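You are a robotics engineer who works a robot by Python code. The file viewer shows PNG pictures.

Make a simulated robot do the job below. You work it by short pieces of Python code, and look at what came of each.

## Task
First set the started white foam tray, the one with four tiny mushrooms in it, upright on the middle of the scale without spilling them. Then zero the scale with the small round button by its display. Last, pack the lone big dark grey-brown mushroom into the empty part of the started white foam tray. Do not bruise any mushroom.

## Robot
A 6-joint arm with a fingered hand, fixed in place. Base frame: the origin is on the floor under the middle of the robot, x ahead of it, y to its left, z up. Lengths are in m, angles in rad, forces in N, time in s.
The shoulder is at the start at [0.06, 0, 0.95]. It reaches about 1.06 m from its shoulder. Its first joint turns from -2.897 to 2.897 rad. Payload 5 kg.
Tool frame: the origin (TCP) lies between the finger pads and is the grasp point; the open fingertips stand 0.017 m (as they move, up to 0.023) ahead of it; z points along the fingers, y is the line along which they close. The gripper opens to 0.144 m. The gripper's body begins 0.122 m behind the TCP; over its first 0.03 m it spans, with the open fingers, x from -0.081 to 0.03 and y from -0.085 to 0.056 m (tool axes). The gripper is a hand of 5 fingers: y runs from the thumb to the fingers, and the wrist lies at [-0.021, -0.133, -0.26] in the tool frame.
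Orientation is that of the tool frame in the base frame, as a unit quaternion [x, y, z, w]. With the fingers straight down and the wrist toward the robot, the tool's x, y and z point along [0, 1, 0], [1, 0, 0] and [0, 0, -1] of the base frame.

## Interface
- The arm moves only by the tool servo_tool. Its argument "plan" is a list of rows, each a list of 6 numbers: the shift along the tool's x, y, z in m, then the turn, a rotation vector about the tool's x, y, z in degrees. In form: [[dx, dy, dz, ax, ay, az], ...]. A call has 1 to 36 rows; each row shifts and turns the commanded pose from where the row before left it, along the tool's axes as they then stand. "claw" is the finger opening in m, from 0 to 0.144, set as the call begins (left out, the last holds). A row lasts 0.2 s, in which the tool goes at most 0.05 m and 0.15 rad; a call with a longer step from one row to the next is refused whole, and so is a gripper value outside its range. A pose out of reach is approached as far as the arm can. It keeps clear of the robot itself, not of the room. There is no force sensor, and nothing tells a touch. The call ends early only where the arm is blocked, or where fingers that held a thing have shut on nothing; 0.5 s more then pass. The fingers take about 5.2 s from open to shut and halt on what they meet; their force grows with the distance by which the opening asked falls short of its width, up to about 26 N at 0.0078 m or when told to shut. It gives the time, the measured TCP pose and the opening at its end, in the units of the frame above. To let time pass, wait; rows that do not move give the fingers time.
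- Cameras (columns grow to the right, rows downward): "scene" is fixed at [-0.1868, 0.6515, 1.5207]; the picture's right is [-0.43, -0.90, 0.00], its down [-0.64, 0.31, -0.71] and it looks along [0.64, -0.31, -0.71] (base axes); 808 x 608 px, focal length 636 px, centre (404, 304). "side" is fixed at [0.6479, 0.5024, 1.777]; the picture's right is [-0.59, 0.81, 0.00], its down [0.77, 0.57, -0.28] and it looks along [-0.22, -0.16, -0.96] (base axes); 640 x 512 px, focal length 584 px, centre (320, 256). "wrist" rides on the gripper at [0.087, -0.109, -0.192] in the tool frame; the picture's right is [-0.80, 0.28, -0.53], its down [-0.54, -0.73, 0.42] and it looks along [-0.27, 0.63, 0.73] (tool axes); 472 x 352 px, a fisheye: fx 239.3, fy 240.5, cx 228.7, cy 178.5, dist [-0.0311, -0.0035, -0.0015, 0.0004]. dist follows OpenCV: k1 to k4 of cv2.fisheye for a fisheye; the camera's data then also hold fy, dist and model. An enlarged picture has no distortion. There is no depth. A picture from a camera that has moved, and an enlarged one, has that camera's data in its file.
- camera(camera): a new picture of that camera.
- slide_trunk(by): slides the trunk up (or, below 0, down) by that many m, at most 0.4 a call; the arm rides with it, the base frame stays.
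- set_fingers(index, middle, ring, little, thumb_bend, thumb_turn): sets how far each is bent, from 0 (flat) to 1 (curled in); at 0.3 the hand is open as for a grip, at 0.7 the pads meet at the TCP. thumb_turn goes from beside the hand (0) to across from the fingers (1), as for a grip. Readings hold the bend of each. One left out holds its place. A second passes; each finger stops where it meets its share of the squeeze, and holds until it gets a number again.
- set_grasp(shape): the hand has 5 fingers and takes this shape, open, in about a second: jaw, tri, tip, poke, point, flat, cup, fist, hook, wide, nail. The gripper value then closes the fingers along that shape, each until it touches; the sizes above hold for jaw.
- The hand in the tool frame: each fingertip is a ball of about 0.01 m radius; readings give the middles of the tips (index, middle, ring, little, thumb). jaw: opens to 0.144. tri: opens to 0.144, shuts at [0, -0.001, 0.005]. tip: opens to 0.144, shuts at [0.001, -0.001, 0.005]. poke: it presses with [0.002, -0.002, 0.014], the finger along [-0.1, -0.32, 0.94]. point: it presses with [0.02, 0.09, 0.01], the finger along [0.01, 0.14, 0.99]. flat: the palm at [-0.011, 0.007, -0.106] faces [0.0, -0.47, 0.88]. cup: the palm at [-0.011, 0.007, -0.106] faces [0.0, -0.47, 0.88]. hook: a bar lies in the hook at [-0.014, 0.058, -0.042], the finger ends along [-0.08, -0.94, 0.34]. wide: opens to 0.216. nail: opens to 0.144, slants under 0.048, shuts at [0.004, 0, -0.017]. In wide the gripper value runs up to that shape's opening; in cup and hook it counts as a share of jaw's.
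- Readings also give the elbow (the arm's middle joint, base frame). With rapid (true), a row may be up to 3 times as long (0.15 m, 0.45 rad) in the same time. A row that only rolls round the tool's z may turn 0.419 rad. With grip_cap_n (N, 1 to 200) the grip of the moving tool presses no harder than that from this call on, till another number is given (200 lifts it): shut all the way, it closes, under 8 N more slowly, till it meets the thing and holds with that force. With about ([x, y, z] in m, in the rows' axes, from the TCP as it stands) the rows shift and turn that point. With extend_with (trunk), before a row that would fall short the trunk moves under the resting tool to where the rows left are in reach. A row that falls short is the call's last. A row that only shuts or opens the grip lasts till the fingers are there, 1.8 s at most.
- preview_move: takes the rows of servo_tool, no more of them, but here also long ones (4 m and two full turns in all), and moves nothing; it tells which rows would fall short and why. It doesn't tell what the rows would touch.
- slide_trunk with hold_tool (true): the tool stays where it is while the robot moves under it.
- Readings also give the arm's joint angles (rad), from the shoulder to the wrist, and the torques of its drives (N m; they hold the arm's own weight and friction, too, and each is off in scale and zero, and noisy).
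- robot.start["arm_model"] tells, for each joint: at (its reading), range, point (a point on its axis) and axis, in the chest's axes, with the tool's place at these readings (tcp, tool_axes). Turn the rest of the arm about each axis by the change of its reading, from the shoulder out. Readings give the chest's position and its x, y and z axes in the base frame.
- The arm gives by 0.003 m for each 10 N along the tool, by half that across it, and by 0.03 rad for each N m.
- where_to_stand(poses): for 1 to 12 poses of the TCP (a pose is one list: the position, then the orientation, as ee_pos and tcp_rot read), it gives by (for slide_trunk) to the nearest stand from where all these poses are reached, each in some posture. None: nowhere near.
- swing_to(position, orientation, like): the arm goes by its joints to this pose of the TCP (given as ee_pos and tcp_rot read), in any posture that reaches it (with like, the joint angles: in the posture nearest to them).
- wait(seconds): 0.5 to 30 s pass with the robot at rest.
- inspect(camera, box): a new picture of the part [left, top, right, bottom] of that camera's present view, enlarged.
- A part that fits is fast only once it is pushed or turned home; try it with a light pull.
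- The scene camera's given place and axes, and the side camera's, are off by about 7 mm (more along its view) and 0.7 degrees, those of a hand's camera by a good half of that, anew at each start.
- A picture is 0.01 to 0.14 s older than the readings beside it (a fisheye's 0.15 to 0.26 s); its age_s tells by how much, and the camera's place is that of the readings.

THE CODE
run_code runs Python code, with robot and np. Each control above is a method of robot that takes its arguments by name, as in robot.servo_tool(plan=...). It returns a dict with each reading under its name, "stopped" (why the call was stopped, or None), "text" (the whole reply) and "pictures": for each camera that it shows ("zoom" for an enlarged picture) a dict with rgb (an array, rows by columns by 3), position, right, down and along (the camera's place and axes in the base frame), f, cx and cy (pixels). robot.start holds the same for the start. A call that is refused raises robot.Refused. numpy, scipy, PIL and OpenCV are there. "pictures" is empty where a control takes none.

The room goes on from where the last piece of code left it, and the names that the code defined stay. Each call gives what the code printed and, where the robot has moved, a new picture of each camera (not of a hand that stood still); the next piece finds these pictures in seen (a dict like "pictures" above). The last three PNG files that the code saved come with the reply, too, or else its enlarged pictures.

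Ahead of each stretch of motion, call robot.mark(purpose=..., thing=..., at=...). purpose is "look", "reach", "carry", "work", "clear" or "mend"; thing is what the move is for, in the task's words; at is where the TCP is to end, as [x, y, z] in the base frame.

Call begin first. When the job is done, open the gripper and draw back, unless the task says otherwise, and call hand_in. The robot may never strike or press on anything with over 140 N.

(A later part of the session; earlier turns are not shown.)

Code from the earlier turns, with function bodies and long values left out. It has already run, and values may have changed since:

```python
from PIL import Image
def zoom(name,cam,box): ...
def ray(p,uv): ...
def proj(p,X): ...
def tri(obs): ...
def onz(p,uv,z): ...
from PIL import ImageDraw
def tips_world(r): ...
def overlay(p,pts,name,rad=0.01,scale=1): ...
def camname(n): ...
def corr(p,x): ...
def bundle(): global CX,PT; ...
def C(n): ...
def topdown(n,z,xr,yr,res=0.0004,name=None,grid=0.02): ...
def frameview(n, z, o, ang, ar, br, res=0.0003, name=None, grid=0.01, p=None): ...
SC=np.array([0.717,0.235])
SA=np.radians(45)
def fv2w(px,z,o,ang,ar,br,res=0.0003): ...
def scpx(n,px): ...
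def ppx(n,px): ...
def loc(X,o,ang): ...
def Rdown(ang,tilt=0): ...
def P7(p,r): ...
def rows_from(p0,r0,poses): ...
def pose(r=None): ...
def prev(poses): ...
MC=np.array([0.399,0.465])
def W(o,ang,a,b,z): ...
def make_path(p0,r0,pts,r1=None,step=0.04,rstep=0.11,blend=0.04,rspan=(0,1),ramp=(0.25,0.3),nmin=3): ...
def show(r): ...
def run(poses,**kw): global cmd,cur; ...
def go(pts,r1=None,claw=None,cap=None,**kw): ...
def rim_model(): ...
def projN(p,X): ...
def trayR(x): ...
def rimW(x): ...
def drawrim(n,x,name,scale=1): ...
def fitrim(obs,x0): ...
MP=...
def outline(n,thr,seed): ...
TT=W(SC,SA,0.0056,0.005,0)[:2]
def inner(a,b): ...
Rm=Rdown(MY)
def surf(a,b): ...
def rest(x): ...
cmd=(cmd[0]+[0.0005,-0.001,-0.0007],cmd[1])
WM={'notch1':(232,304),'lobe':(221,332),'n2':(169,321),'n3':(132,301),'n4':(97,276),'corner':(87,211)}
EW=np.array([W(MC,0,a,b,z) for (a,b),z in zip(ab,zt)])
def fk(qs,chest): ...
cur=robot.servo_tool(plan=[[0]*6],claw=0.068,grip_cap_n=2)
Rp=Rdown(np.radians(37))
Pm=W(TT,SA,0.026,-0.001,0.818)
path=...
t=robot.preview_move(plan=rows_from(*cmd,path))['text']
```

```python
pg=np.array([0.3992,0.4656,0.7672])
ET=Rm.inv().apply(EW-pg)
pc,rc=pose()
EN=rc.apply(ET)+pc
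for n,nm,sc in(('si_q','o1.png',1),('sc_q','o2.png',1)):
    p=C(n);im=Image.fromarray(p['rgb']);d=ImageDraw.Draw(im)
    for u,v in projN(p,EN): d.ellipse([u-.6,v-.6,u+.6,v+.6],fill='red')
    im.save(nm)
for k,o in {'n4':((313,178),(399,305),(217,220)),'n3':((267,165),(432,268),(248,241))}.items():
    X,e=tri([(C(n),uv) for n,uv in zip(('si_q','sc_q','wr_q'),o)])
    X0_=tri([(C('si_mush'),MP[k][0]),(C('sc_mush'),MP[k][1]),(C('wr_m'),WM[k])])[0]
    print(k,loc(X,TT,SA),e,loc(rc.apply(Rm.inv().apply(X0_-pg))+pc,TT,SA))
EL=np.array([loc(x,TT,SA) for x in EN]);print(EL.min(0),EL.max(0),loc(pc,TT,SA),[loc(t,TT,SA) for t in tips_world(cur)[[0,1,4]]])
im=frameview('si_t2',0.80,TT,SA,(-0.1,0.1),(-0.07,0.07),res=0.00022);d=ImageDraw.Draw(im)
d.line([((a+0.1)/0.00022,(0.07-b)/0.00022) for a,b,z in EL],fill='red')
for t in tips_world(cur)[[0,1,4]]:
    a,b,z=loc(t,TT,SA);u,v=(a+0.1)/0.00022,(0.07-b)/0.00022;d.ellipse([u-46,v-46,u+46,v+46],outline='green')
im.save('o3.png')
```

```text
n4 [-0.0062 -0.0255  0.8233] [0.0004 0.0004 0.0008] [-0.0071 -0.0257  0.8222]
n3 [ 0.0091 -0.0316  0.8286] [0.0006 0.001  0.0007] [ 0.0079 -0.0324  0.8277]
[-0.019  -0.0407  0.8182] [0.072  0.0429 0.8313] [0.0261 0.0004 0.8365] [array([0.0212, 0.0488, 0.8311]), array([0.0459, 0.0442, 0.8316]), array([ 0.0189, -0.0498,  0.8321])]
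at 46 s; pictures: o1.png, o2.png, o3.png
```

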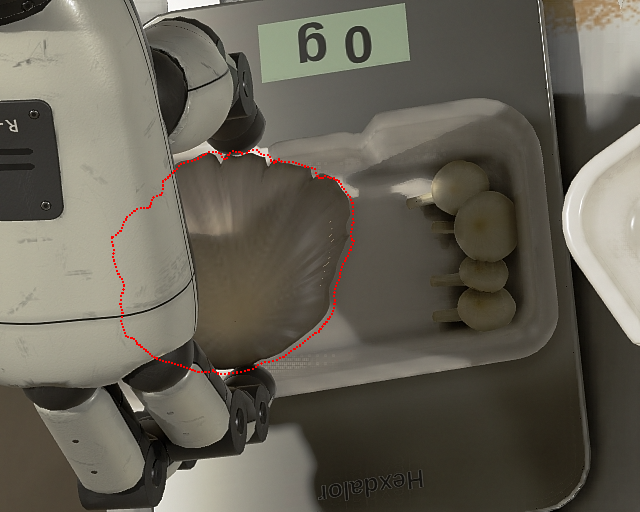

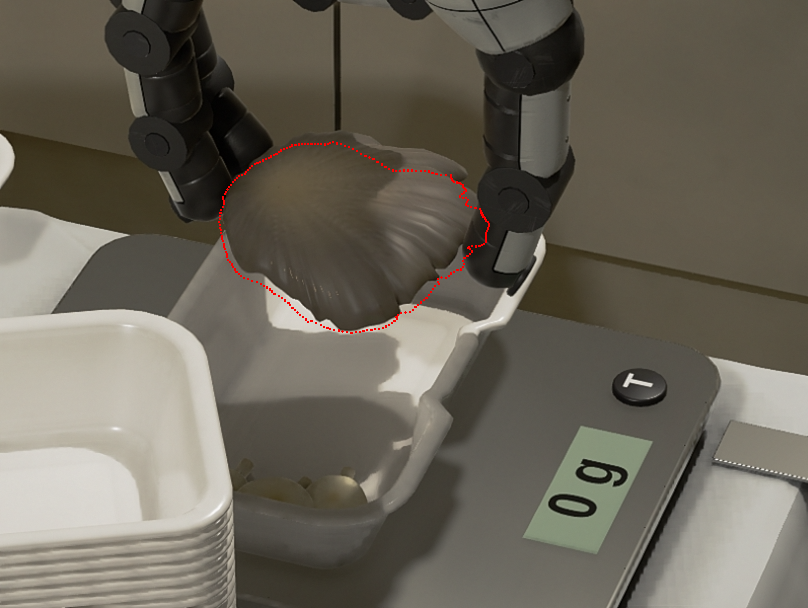

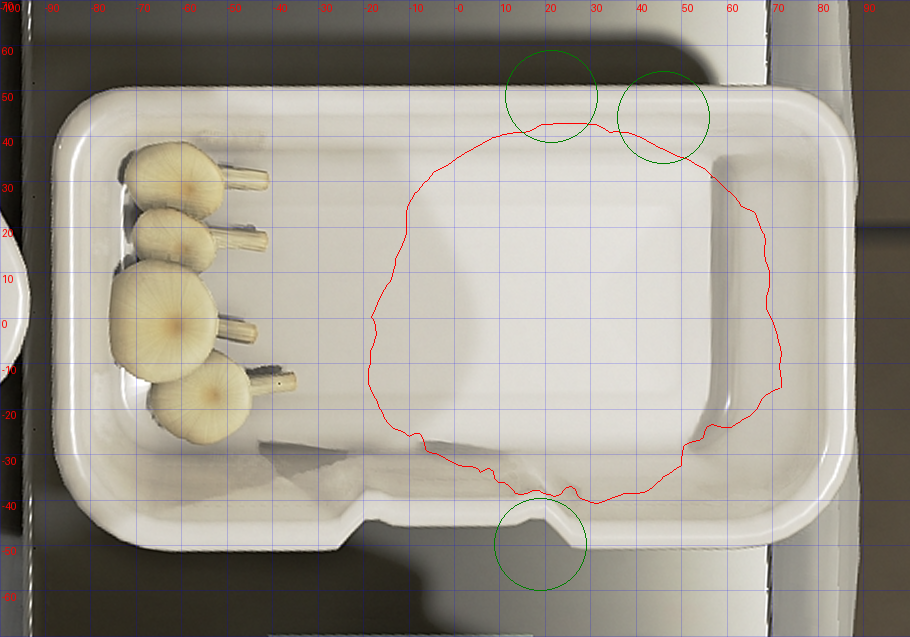

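```python
Pm=cmd[0]+W([0,0],SA,-0.0015,-0.0022,-0.0193)
robot.mark(purpose='carry',thing='lone big dark grey-brown mushroom',at=[float(v) for v in Pm])
go([Pm],step=0.007,ramp=(0.2,0.6));
zoom('wr_q2','wrist',[110,140,300,330]);zoom('sc_q2','scene',[345,150,465,250]);
print([loc(t,TT,SA) for t in tips_world(cur)[[0,1,4]]])
```

```text
rows 5
stopped None
clock 47.5
ee_pos [0.74, 0.2161, 0.8185]
tcp_rot [0.448, 0.894, 0.003, 0.001]
opening 0.0759
shape tri
bend [0.49, 0.5, 0.97, 0.98, 0.48, 1.0]
fingertips [[0.0118, 0.0471, 0.0054], [-0.0133, 0.0461, 0.005], [-0.036, -0.009, -0.0847], [-0.0519, -0.0108, -0.0921], [0.0, -0.0508, 0.0044]]
joint angles [-0.201, 0.532, 0.0, 1.518, 0.358, 0.637, -0.979]
joint torques [-0.59, -27.09, 0.8, -13.7, 0.89, -0.86, 0.23]
chest position [0.0018, 0.0011, 0.9487]
err [0.0004 0.0011 0.0018] [-0.3588  0.0508  0.2326]
wr_q2 (472, 472, 3) {'position': array([0.5991, 0.2207, 1.011 ]), 'right': array([ 0.7032, -0.467 ,  0.5362]), 'down': array([-0.2531, -0.8691, -0.4251]), 'along': array([ 0.6645,  0.1633, -0.7293]), 'f': 458.3, 'cx': 303.9, 'cy': 83.5, 'age_s': 0.202}
sc_q2 (608, 808, 3) {'position': array([-0.1868,  0.6515,  1.5207]), 'right': array([-0.4345, -0.9007,  0.    ]), 'down': array([-0.6359,  0.3068, -0.7082]), 'along': array([ 0.6378, -0.3077, -0.7061]), 'f': 3869.2, 'cx': 397.9, 'cy': 936.3, 'age_s': 0.027}
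[array([0.0191, 0.0462, 0.8134]), array([0.0438, 0.0417, 0.8138]), array([ 0.0168, -0.0523,  0.8138])]
at 48 s; pictures: scene, wrist, side, wr_q2.png, sc_q2.png
```

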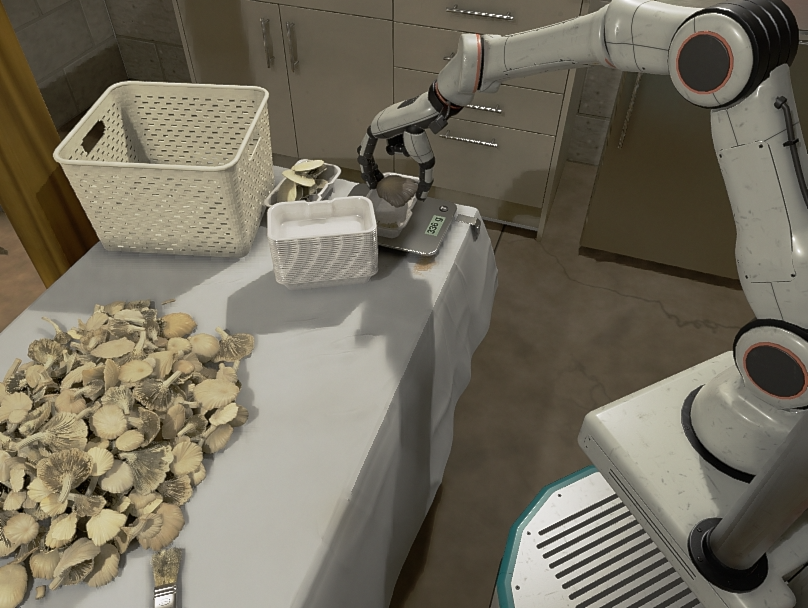

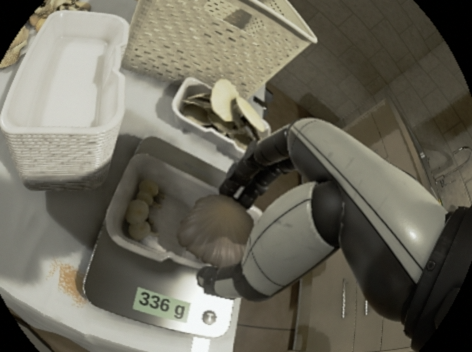

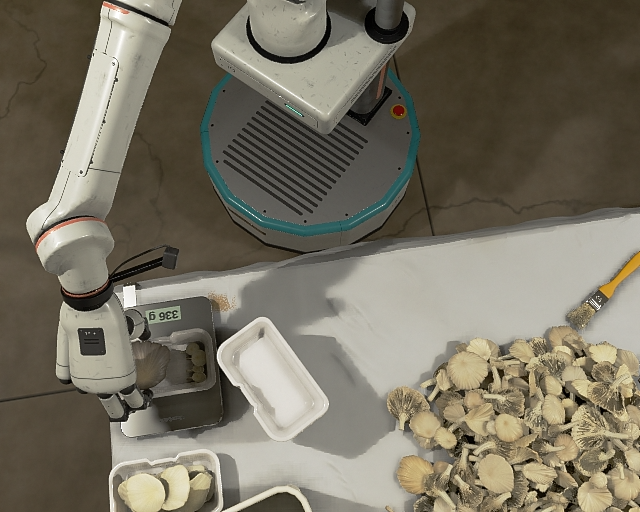

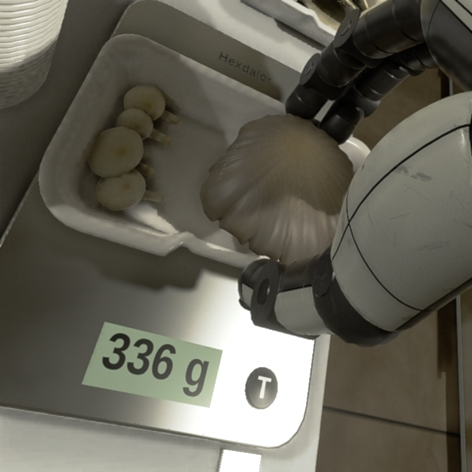

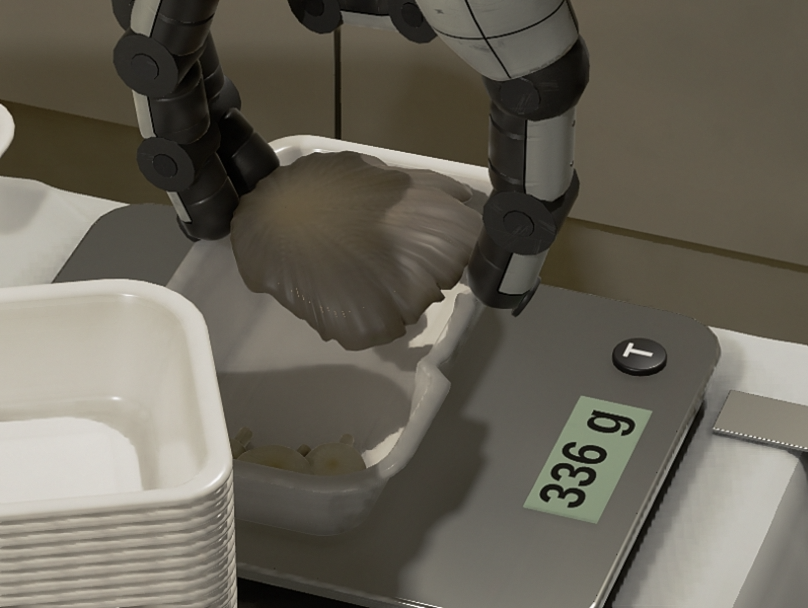

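```python
Pm=cmd[0]+[0,0,0.0022]
robot.mark(purpose='carry',thing='lone big dark grey-brown mushroom',at=[float(v) for v in Pm])
run([(Pm,cmd[1])]);
zoom('wr_q3','wrist',[110,140,300,330]);zoom('sc_q3','scene',[345,150,465,250]);
print([loc(t,TT,SA) for t in tips_world(cur)[[0,1,4]]])
```

```text
rows 1
stopped None
clock 48.2
ee_pos [0.7387, 0.2166, 0.818]
tcp_rot [0.448, 0.894, 0.002, 0.0]
opening 0.0759
shape tri
bend [0.49, 0.5, 0.97, 0.98, 0.48, 1.0]
fingertips [[0.0118, 0.0471, 0.0054], [-0.0133, 0.0461, 0.005], [-0.036, -0.009, -0.0847], [-0.0519, -0.0108, -0.0921], [0.0, -0.0508, 0.0044]]
joint angles [-0.201, 0.531, 0.0, 1.52, 0.354, 0.639, -0.976]
joint torques [-0.99, -28.08, 0.39, -14.44, 0.86, -0.86, 0.33]
chest position [0.0019, 0.0012, 0.9486]
err [-0.0009  0.0016 -0.0009] [-0.2051  0.1023  0.2326]
wr_q3 (472, 472, 3) {'position': array([0.5998, 0.2212, 1.0094]), 'right': array([ 0.7033, -0.4679,  0.5354]), 'down': array([-0.2539, -0.8686, -0.4256]), 'along': array([ 0.6641,  0.1633, -0.7296]), 'f': 458.3, 'cx': 303.9, 'cy': 83.5, 'age_s': 0.183}
sc_q3 (608, 808, 3) {'position': array([-0.1868,  0.6515,  1.5207]), 'right': array([-0.4345, -0.9007,  0.    ]), 'down': array([-0.6359,  0.3068, -0.7082]), 'along': array([ 0.6378, -0.3077, -0.7061]), 'f': 3869.2, 'cx': 397.9, 'cy': 936.3, 'age_s': 0.041}
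[array([0.0178, 0.0457, 0.8128]), array([0.0425, 0.0411, 0.8131]), array([ 0.0155, -0.0529,  0.8134])]
at 48 s; pictures: scene, wrist, side, wr_q3.png, sc_q3.png
```

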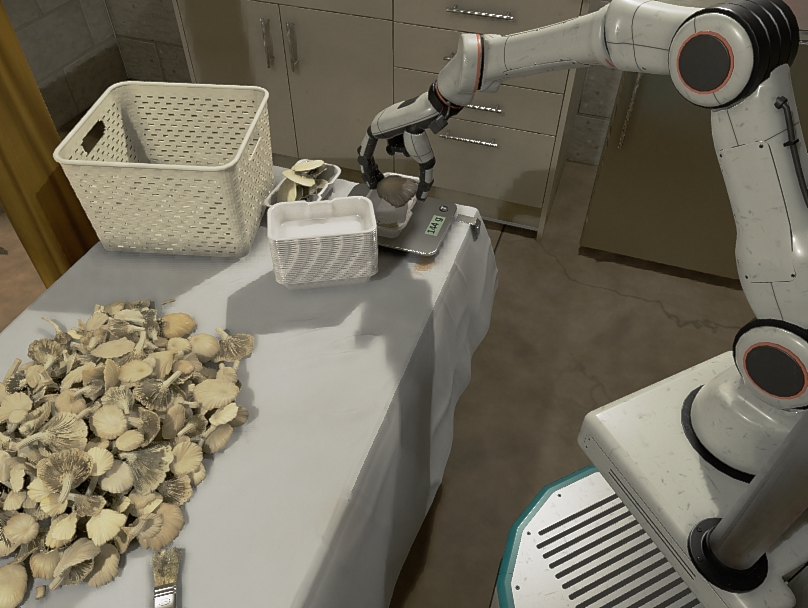

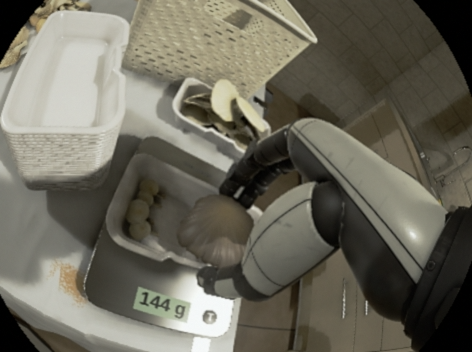

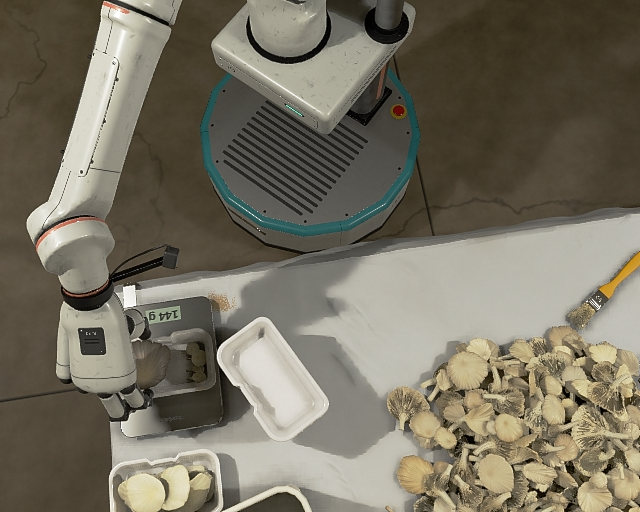

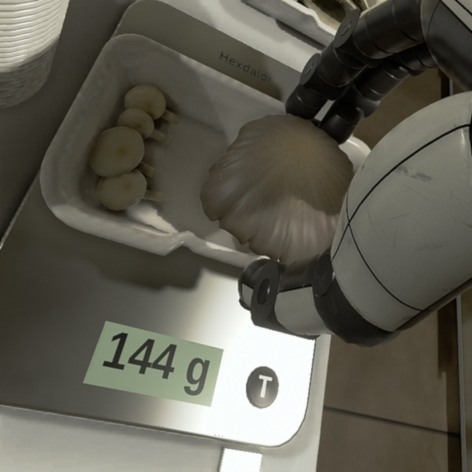

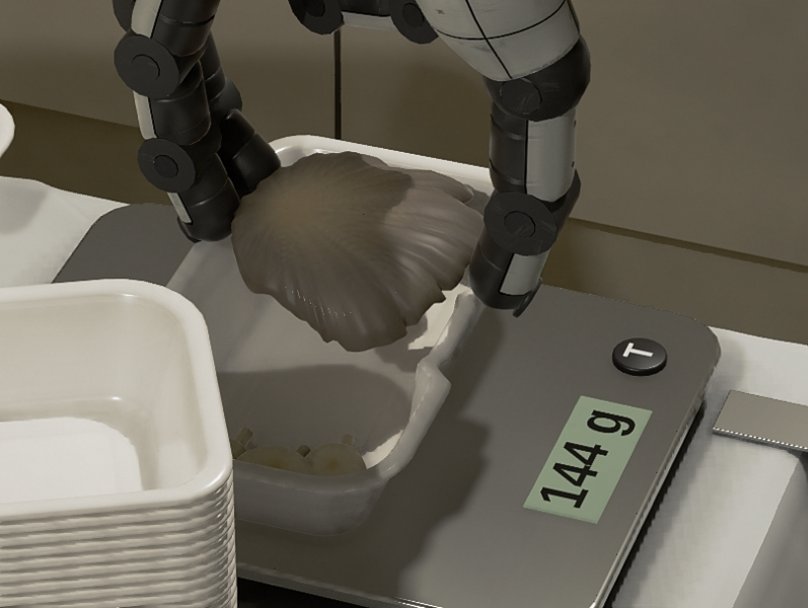

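```python
Pm=cmd[0]+W([0,0],SA,0.001,0.0005,0.0026)
robot.mark(purpose='carry',thing='lone big dark grey-brown mushroom',at=[float(v) for v in Pm])
run([(Pm,cmd[1])]);
zoom('wr_q4','wrist',[110,140,300,330]);zoom('sc_q4','scene',[345,150,465,250]);
print([loc(t,TT,SA) for t in tips_world(cur)[[0,1,4]]])
```

```text
rows 1
stopped None
clock 48.9
ee_pos [0.7403, 0.2164, 0.8227]
tcp_rot [0.449, 0.894, 0.001, 0.0]
opening 0.0752
shape tri
bend [0.49, 0.5, 0.97, 0.98, 0.48, 1.0]
fingertips [[0.0138, 0.0465, 0.0058], [-0.0133, 0.0461, 0.005], [-0.036, -0.009, -0.0847], [-0.0519, -0.0108, -0.0921], [-0.0012, -0.0511, 0.004]]
joint angles [-0.199, 0.531, 0.0, 1.51, 0.342, 0.648, -0.97]
joint torques [-0.52, -29.51, 0.54, -14.95, 1.01, -1.11, 0.34]
chest position [0.002, 0.0012, 0.9486]
err [-0.0003  0.0018  0.0012] [-0.1025  0.0511  0.335 ]
wr_q4 (472, 472, 3) {'position': array([0.6006, 0.2193, 1.0139]), 'right': array([ 0.704 , -0.4659,  0.5361]), 'down': array([-0.2534, -0.8699, -0.4232]), 'along': array([ 0.6636,  0.162 , -0.7304]), 'f': 458.3, 'cx': 303.9, 'cy': 83.5, 'age_s': 0.18}
sc_q4 (608, 808, 3) {'position': array([-0.1868,  0.6515,  1.5207]), 'right': array([-0.4345, -0.9007,  0.    ]), 'down': array([-0.6359,  0.3068, -0.7082]), 'along': array([ 0.6378, -0.3077, -0.7061]), 'f': 3869.2, 'cx': 397.9, 'cy': 936.3, 'age_s': 0.039}
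[array([0.0171, 0.0463, 0.817 ]), array([0.0439, 0.042 , 0.8178]), array([ 0.0178, -0.0524,  0.8186])]
at 49 s; pictures: scene, wrist, side, wr_q4.png, sc_q4.png
```

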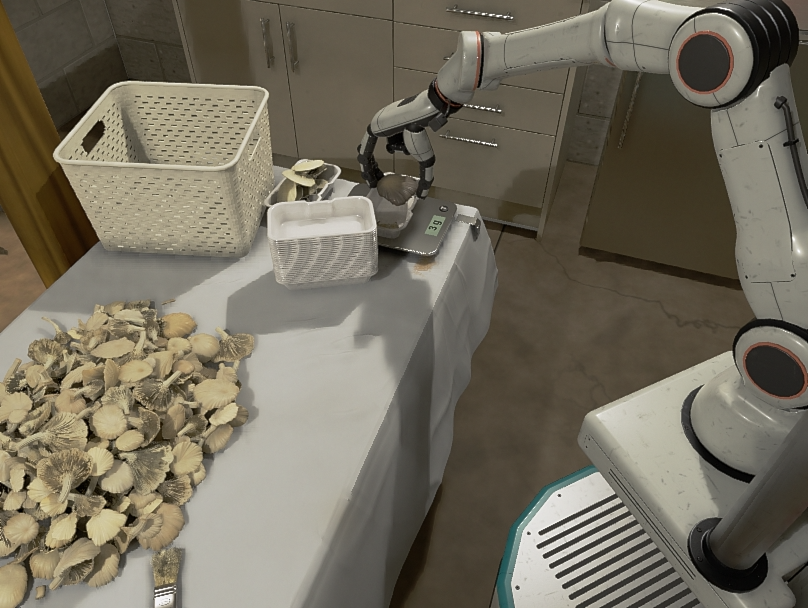

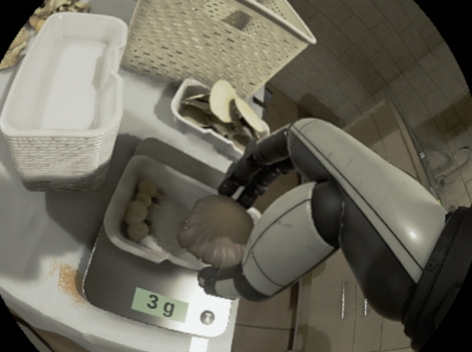

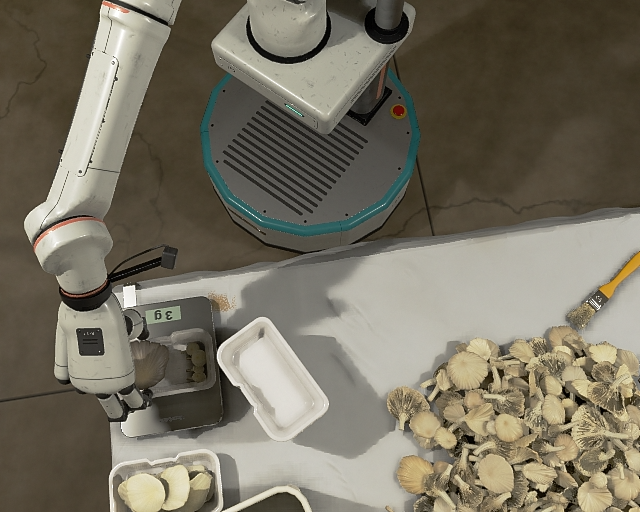

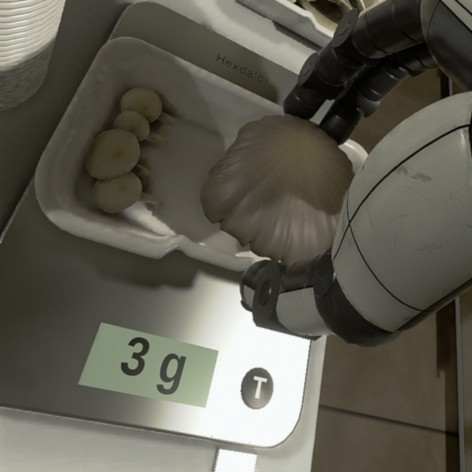

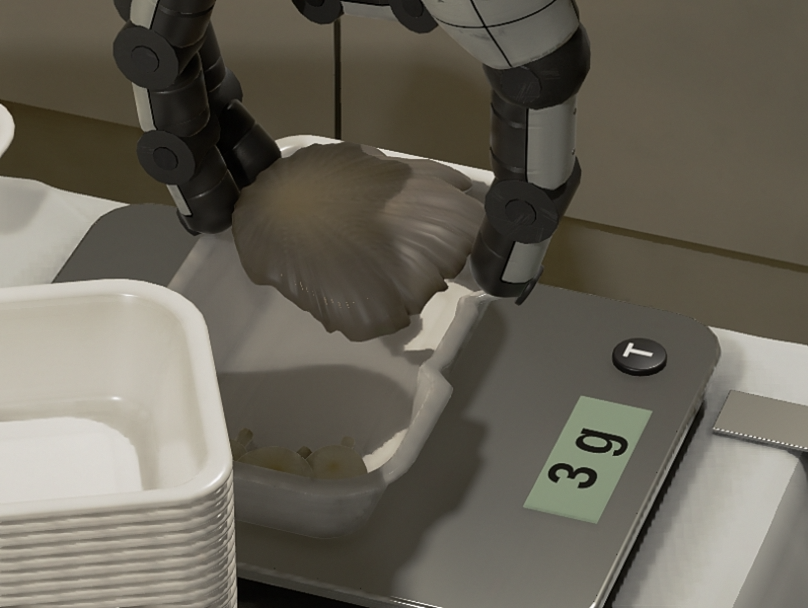

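```python
robot.mark(purpose='clear',thing='lone big dark grey-brown mushroom',at=[float(v) for v in cmd[0]])
cur=robot.servo_tool(plan=[[0]*6],claw=0.1);show(cur)
zoom('wr_r','wrist',[110,140,300,330]);zoom('sc_r','scene',[345,150,465,250]);zoom('si_r','side',[95,305,225,425]);
```

```text
stopped None
clock 50.1
ee_pos [0.7403, 0.2164, 0.8228]
tcp_rot [0.449, 0.894, 0.001, 0.0]
opening 0.1018
shape tri
bend [0.42, 0.42, 0.95, 0.97, 0.42, 0.99]
fingertips [[0.0121, 0.0603, 0.0062], [-0.0133, 0.0599, 0.006], [-0.0348, -0.0106, -0.0788], [-0.0528, -0.0107, -0.0891], [0.0001, -0.0609, 0.0046]]
joint angles [-0.201, 0.531, 0.0, 1.51, 0.342, 0.649, -0.97]
joint torques [-0.61, -29.35, 0.6, -14.56, 1.05, -1.13, 0.33]
chest position [0.002, 0.0012, 0.9486]
wr_r (472, 472, 3) {'position': array([0.6006, 0.2193, 1.014 ]), 'right': array([ 0.704 , -0.4658,  0.5361]), 'down': array([-0.2533, -0.8699, -0.4232]), 'along': array([ 0.6635,  0.1621, -0.7304]), 'f': 458.3, 'cx': 303.9, 'cy': 83.5, 'age_s': 0.192}
sc_r (608, 808, 3) {'position': array([-0.1868,  0.6515,  1.5207]), 'right': array([-0.4345, -0.9007,  0.    ]), 'down': array([-0.6359,  0.3068, -0.7082]), 'along': array([ 0.6378, -0.3077, -0.7061]), 'f': 3869.2, 'cx': 397.9, 'cy': 936.3, 'age_s': 0.051}
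si_r (512, 640, 3) {'position': array([0.6479, 0.5024, 1.777 ]), 'right': array([-0.5927,  0.8055,  0.    ]), 'down': array([ 0.7741,  0.5696, -0.2763]), 'along': array([-0.2225, -0.1637, -0.9611]), 'f': 2491.1, 'cx': 1002.7, 'cy': -209.1, 'age_s': 0.029}
at 50 s; pictures: scene, wrist, side, wr_r.png, sc_r.png, si_r.png
```

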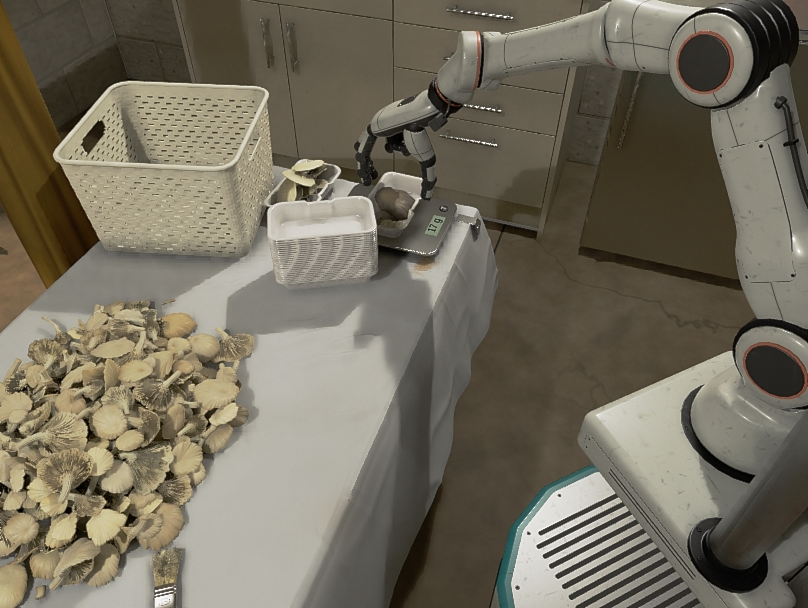

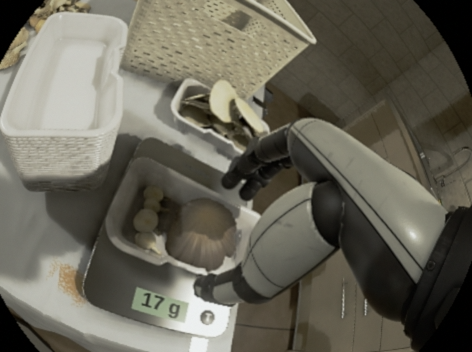

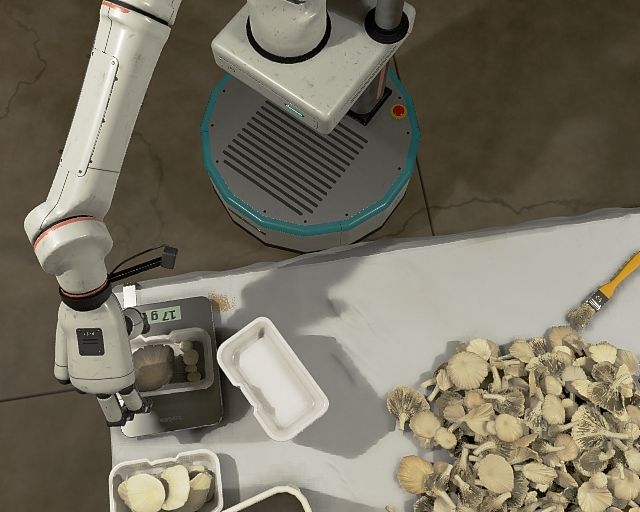

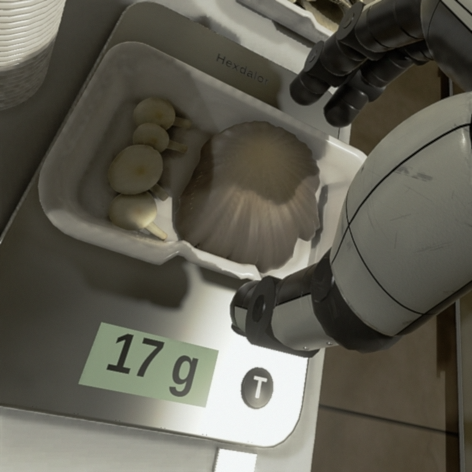

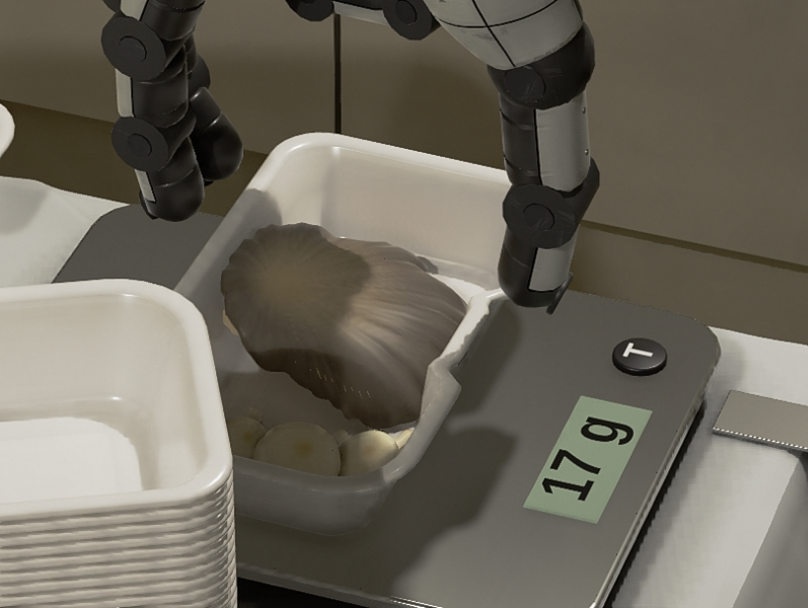

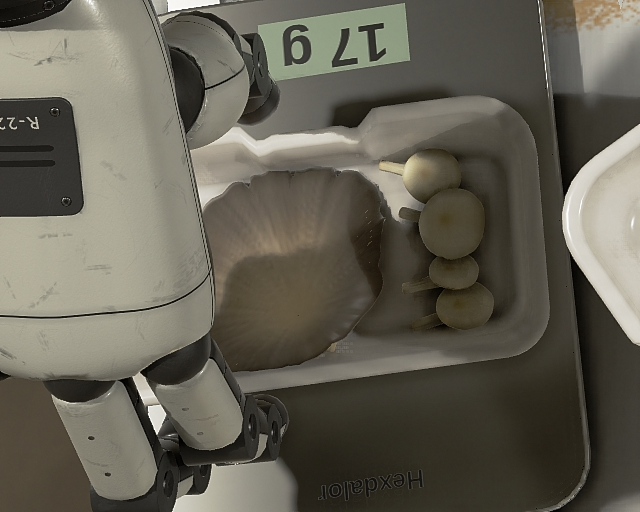

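```python
Hf=np.array([0.62,0.13,0.94])
robot.mark(purpose='clear',thing='started white foam tray',at=[float(v) for v in Hf])
go([cmd[0]+[-0.005,-0.003,0.06],Hf],claw=0.144,step=0.035,blend=0.04);
zoom('wr_f','wrist',[90,90,250,250]);zoom('sc_f','scene',[345,155,465,255]);zoom('si_f','side',[90,285,240,445]);
frameview('si_f',0.79,SC,SA,(-0.12,0.12),(-0.12,0.12),name='si_f.png');
```

```text
rows 9
stopped None
clock 52.4
ee_pos [0.6195, 0.1296, 0.9404]
tcp_rot [0.449, 0.894, 0.001, 0.002]
opening 0.1372
shape tri
bend [0.3, 0.3, 0.95, 0.96, 0.33, 0.98]
fingertips [[0.0118, 0.08, 0.0045], [-0.0124, 0.0823, 0.0057], [-0.0352, -0.0089, -0.0793], [-0.0512, -0.0114, -0.0878], [-0.0001, -0.0827, 0.0035]]
joint angles [-0.07, 0.072, 0.0, 1.836, 0.288, 0.853, -1.094]
joint torques [-0.38, -20.15, 0.72, -15.71, 1.35, -0.8, 0.35]
chest position [0.0015, 0.001, 0.9486]
err [-0.0005 -0.0004  0.0004] [-0.2047 -0.1539  0.335 ]
wr_f (472, 472, 3) {'position': array([0.4803, 0.1327, 1.1324]), 'right': array([ 0.7036, -0.4664,  0.5361]), 'down': array([-0.2545, -0.8698, -0.4225]), 'along': array([ 0.6635,  0.1609, -0.7308]), 'f': 587.0, 'cx': 415.9, 'cy': 263.4, 'age_s': 0.183}
sc_f (608, 808, 3) {'position': array([-0.1868,  0.6515,  1.5207]), 'right': array([-0.4345, -0.9007,  0.    ]), 'down': array([-0.6359,  0.3068, -0.7082]), 'along': array([ 0.6378, -0.3077, -0.7061]), 'f': 3869.2, 'cx': 397.9, 'cy': 905.9, 'age_s': 0.023}
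si_f (512, 640, 3) {'position': array([0.6479, 0.5024, 1.777 ]), 'right': array([-0.5927,  0.8055,  0.    ]), 'down': array([ 0.7741,  0.5696, -0.2763]), 'along': array([-0.2225, -0.1637, -0.9611]), 'f': 1868.4, 'cx': 816.0, 'cy': -92.8, 'age_s': 0.029}
at 54 s; pictures: scene, wrist, side, wr_f.png, sc_f.png, si_f.png
```

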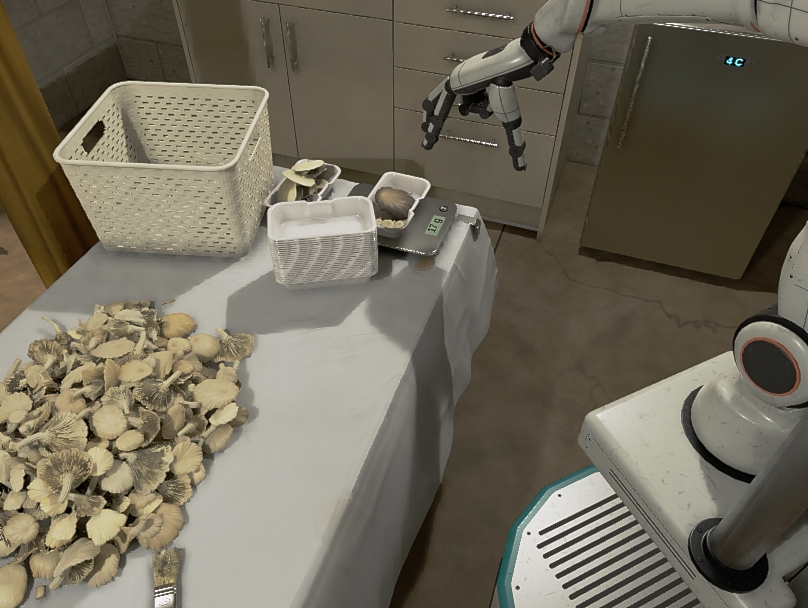

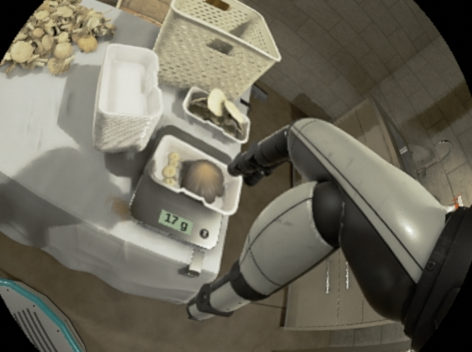

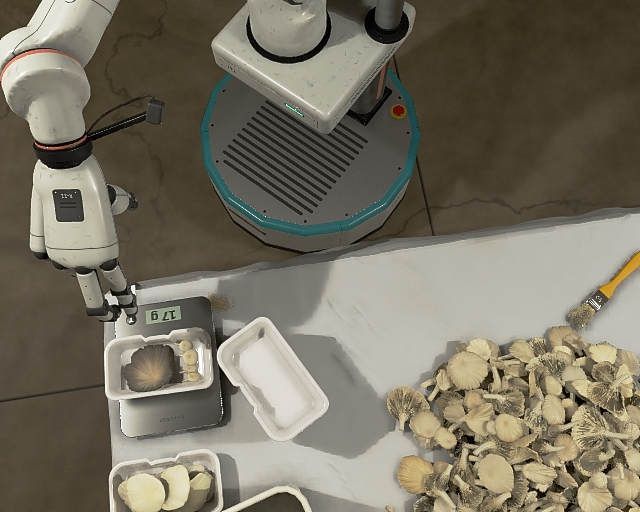

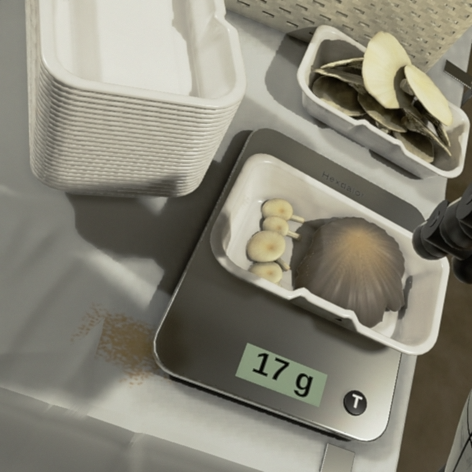

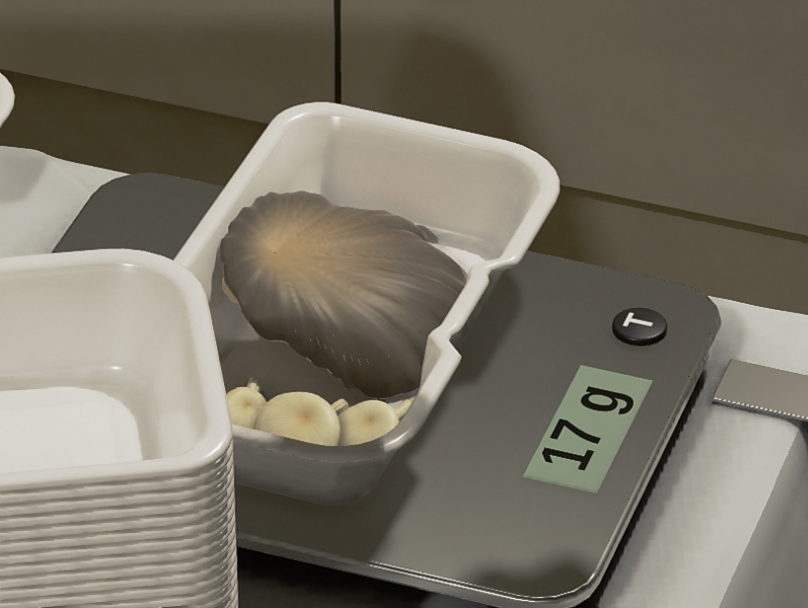

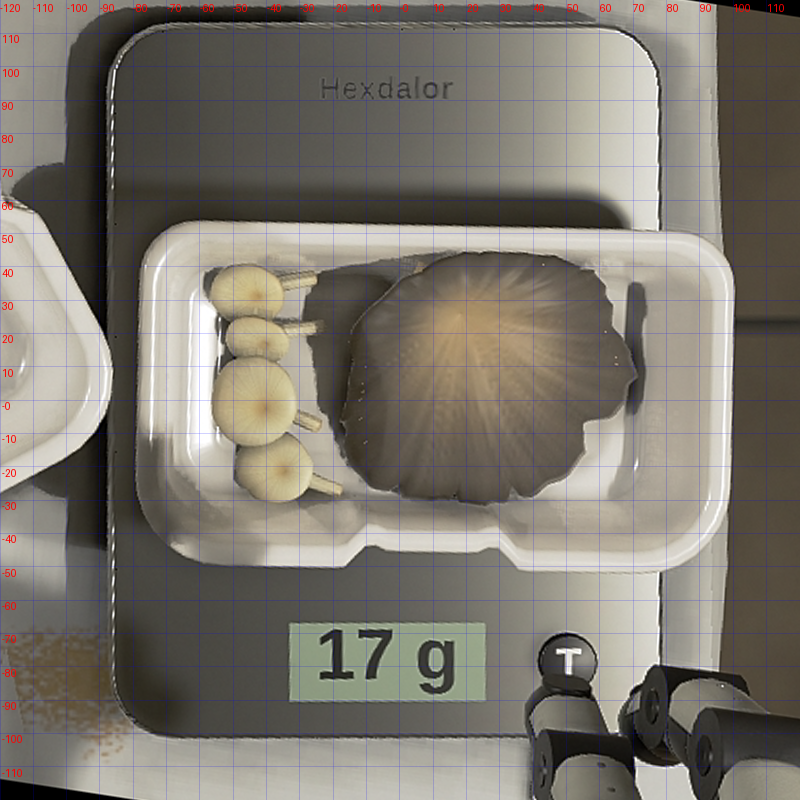

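Request:
hand_in()

```text
Handed in.
```

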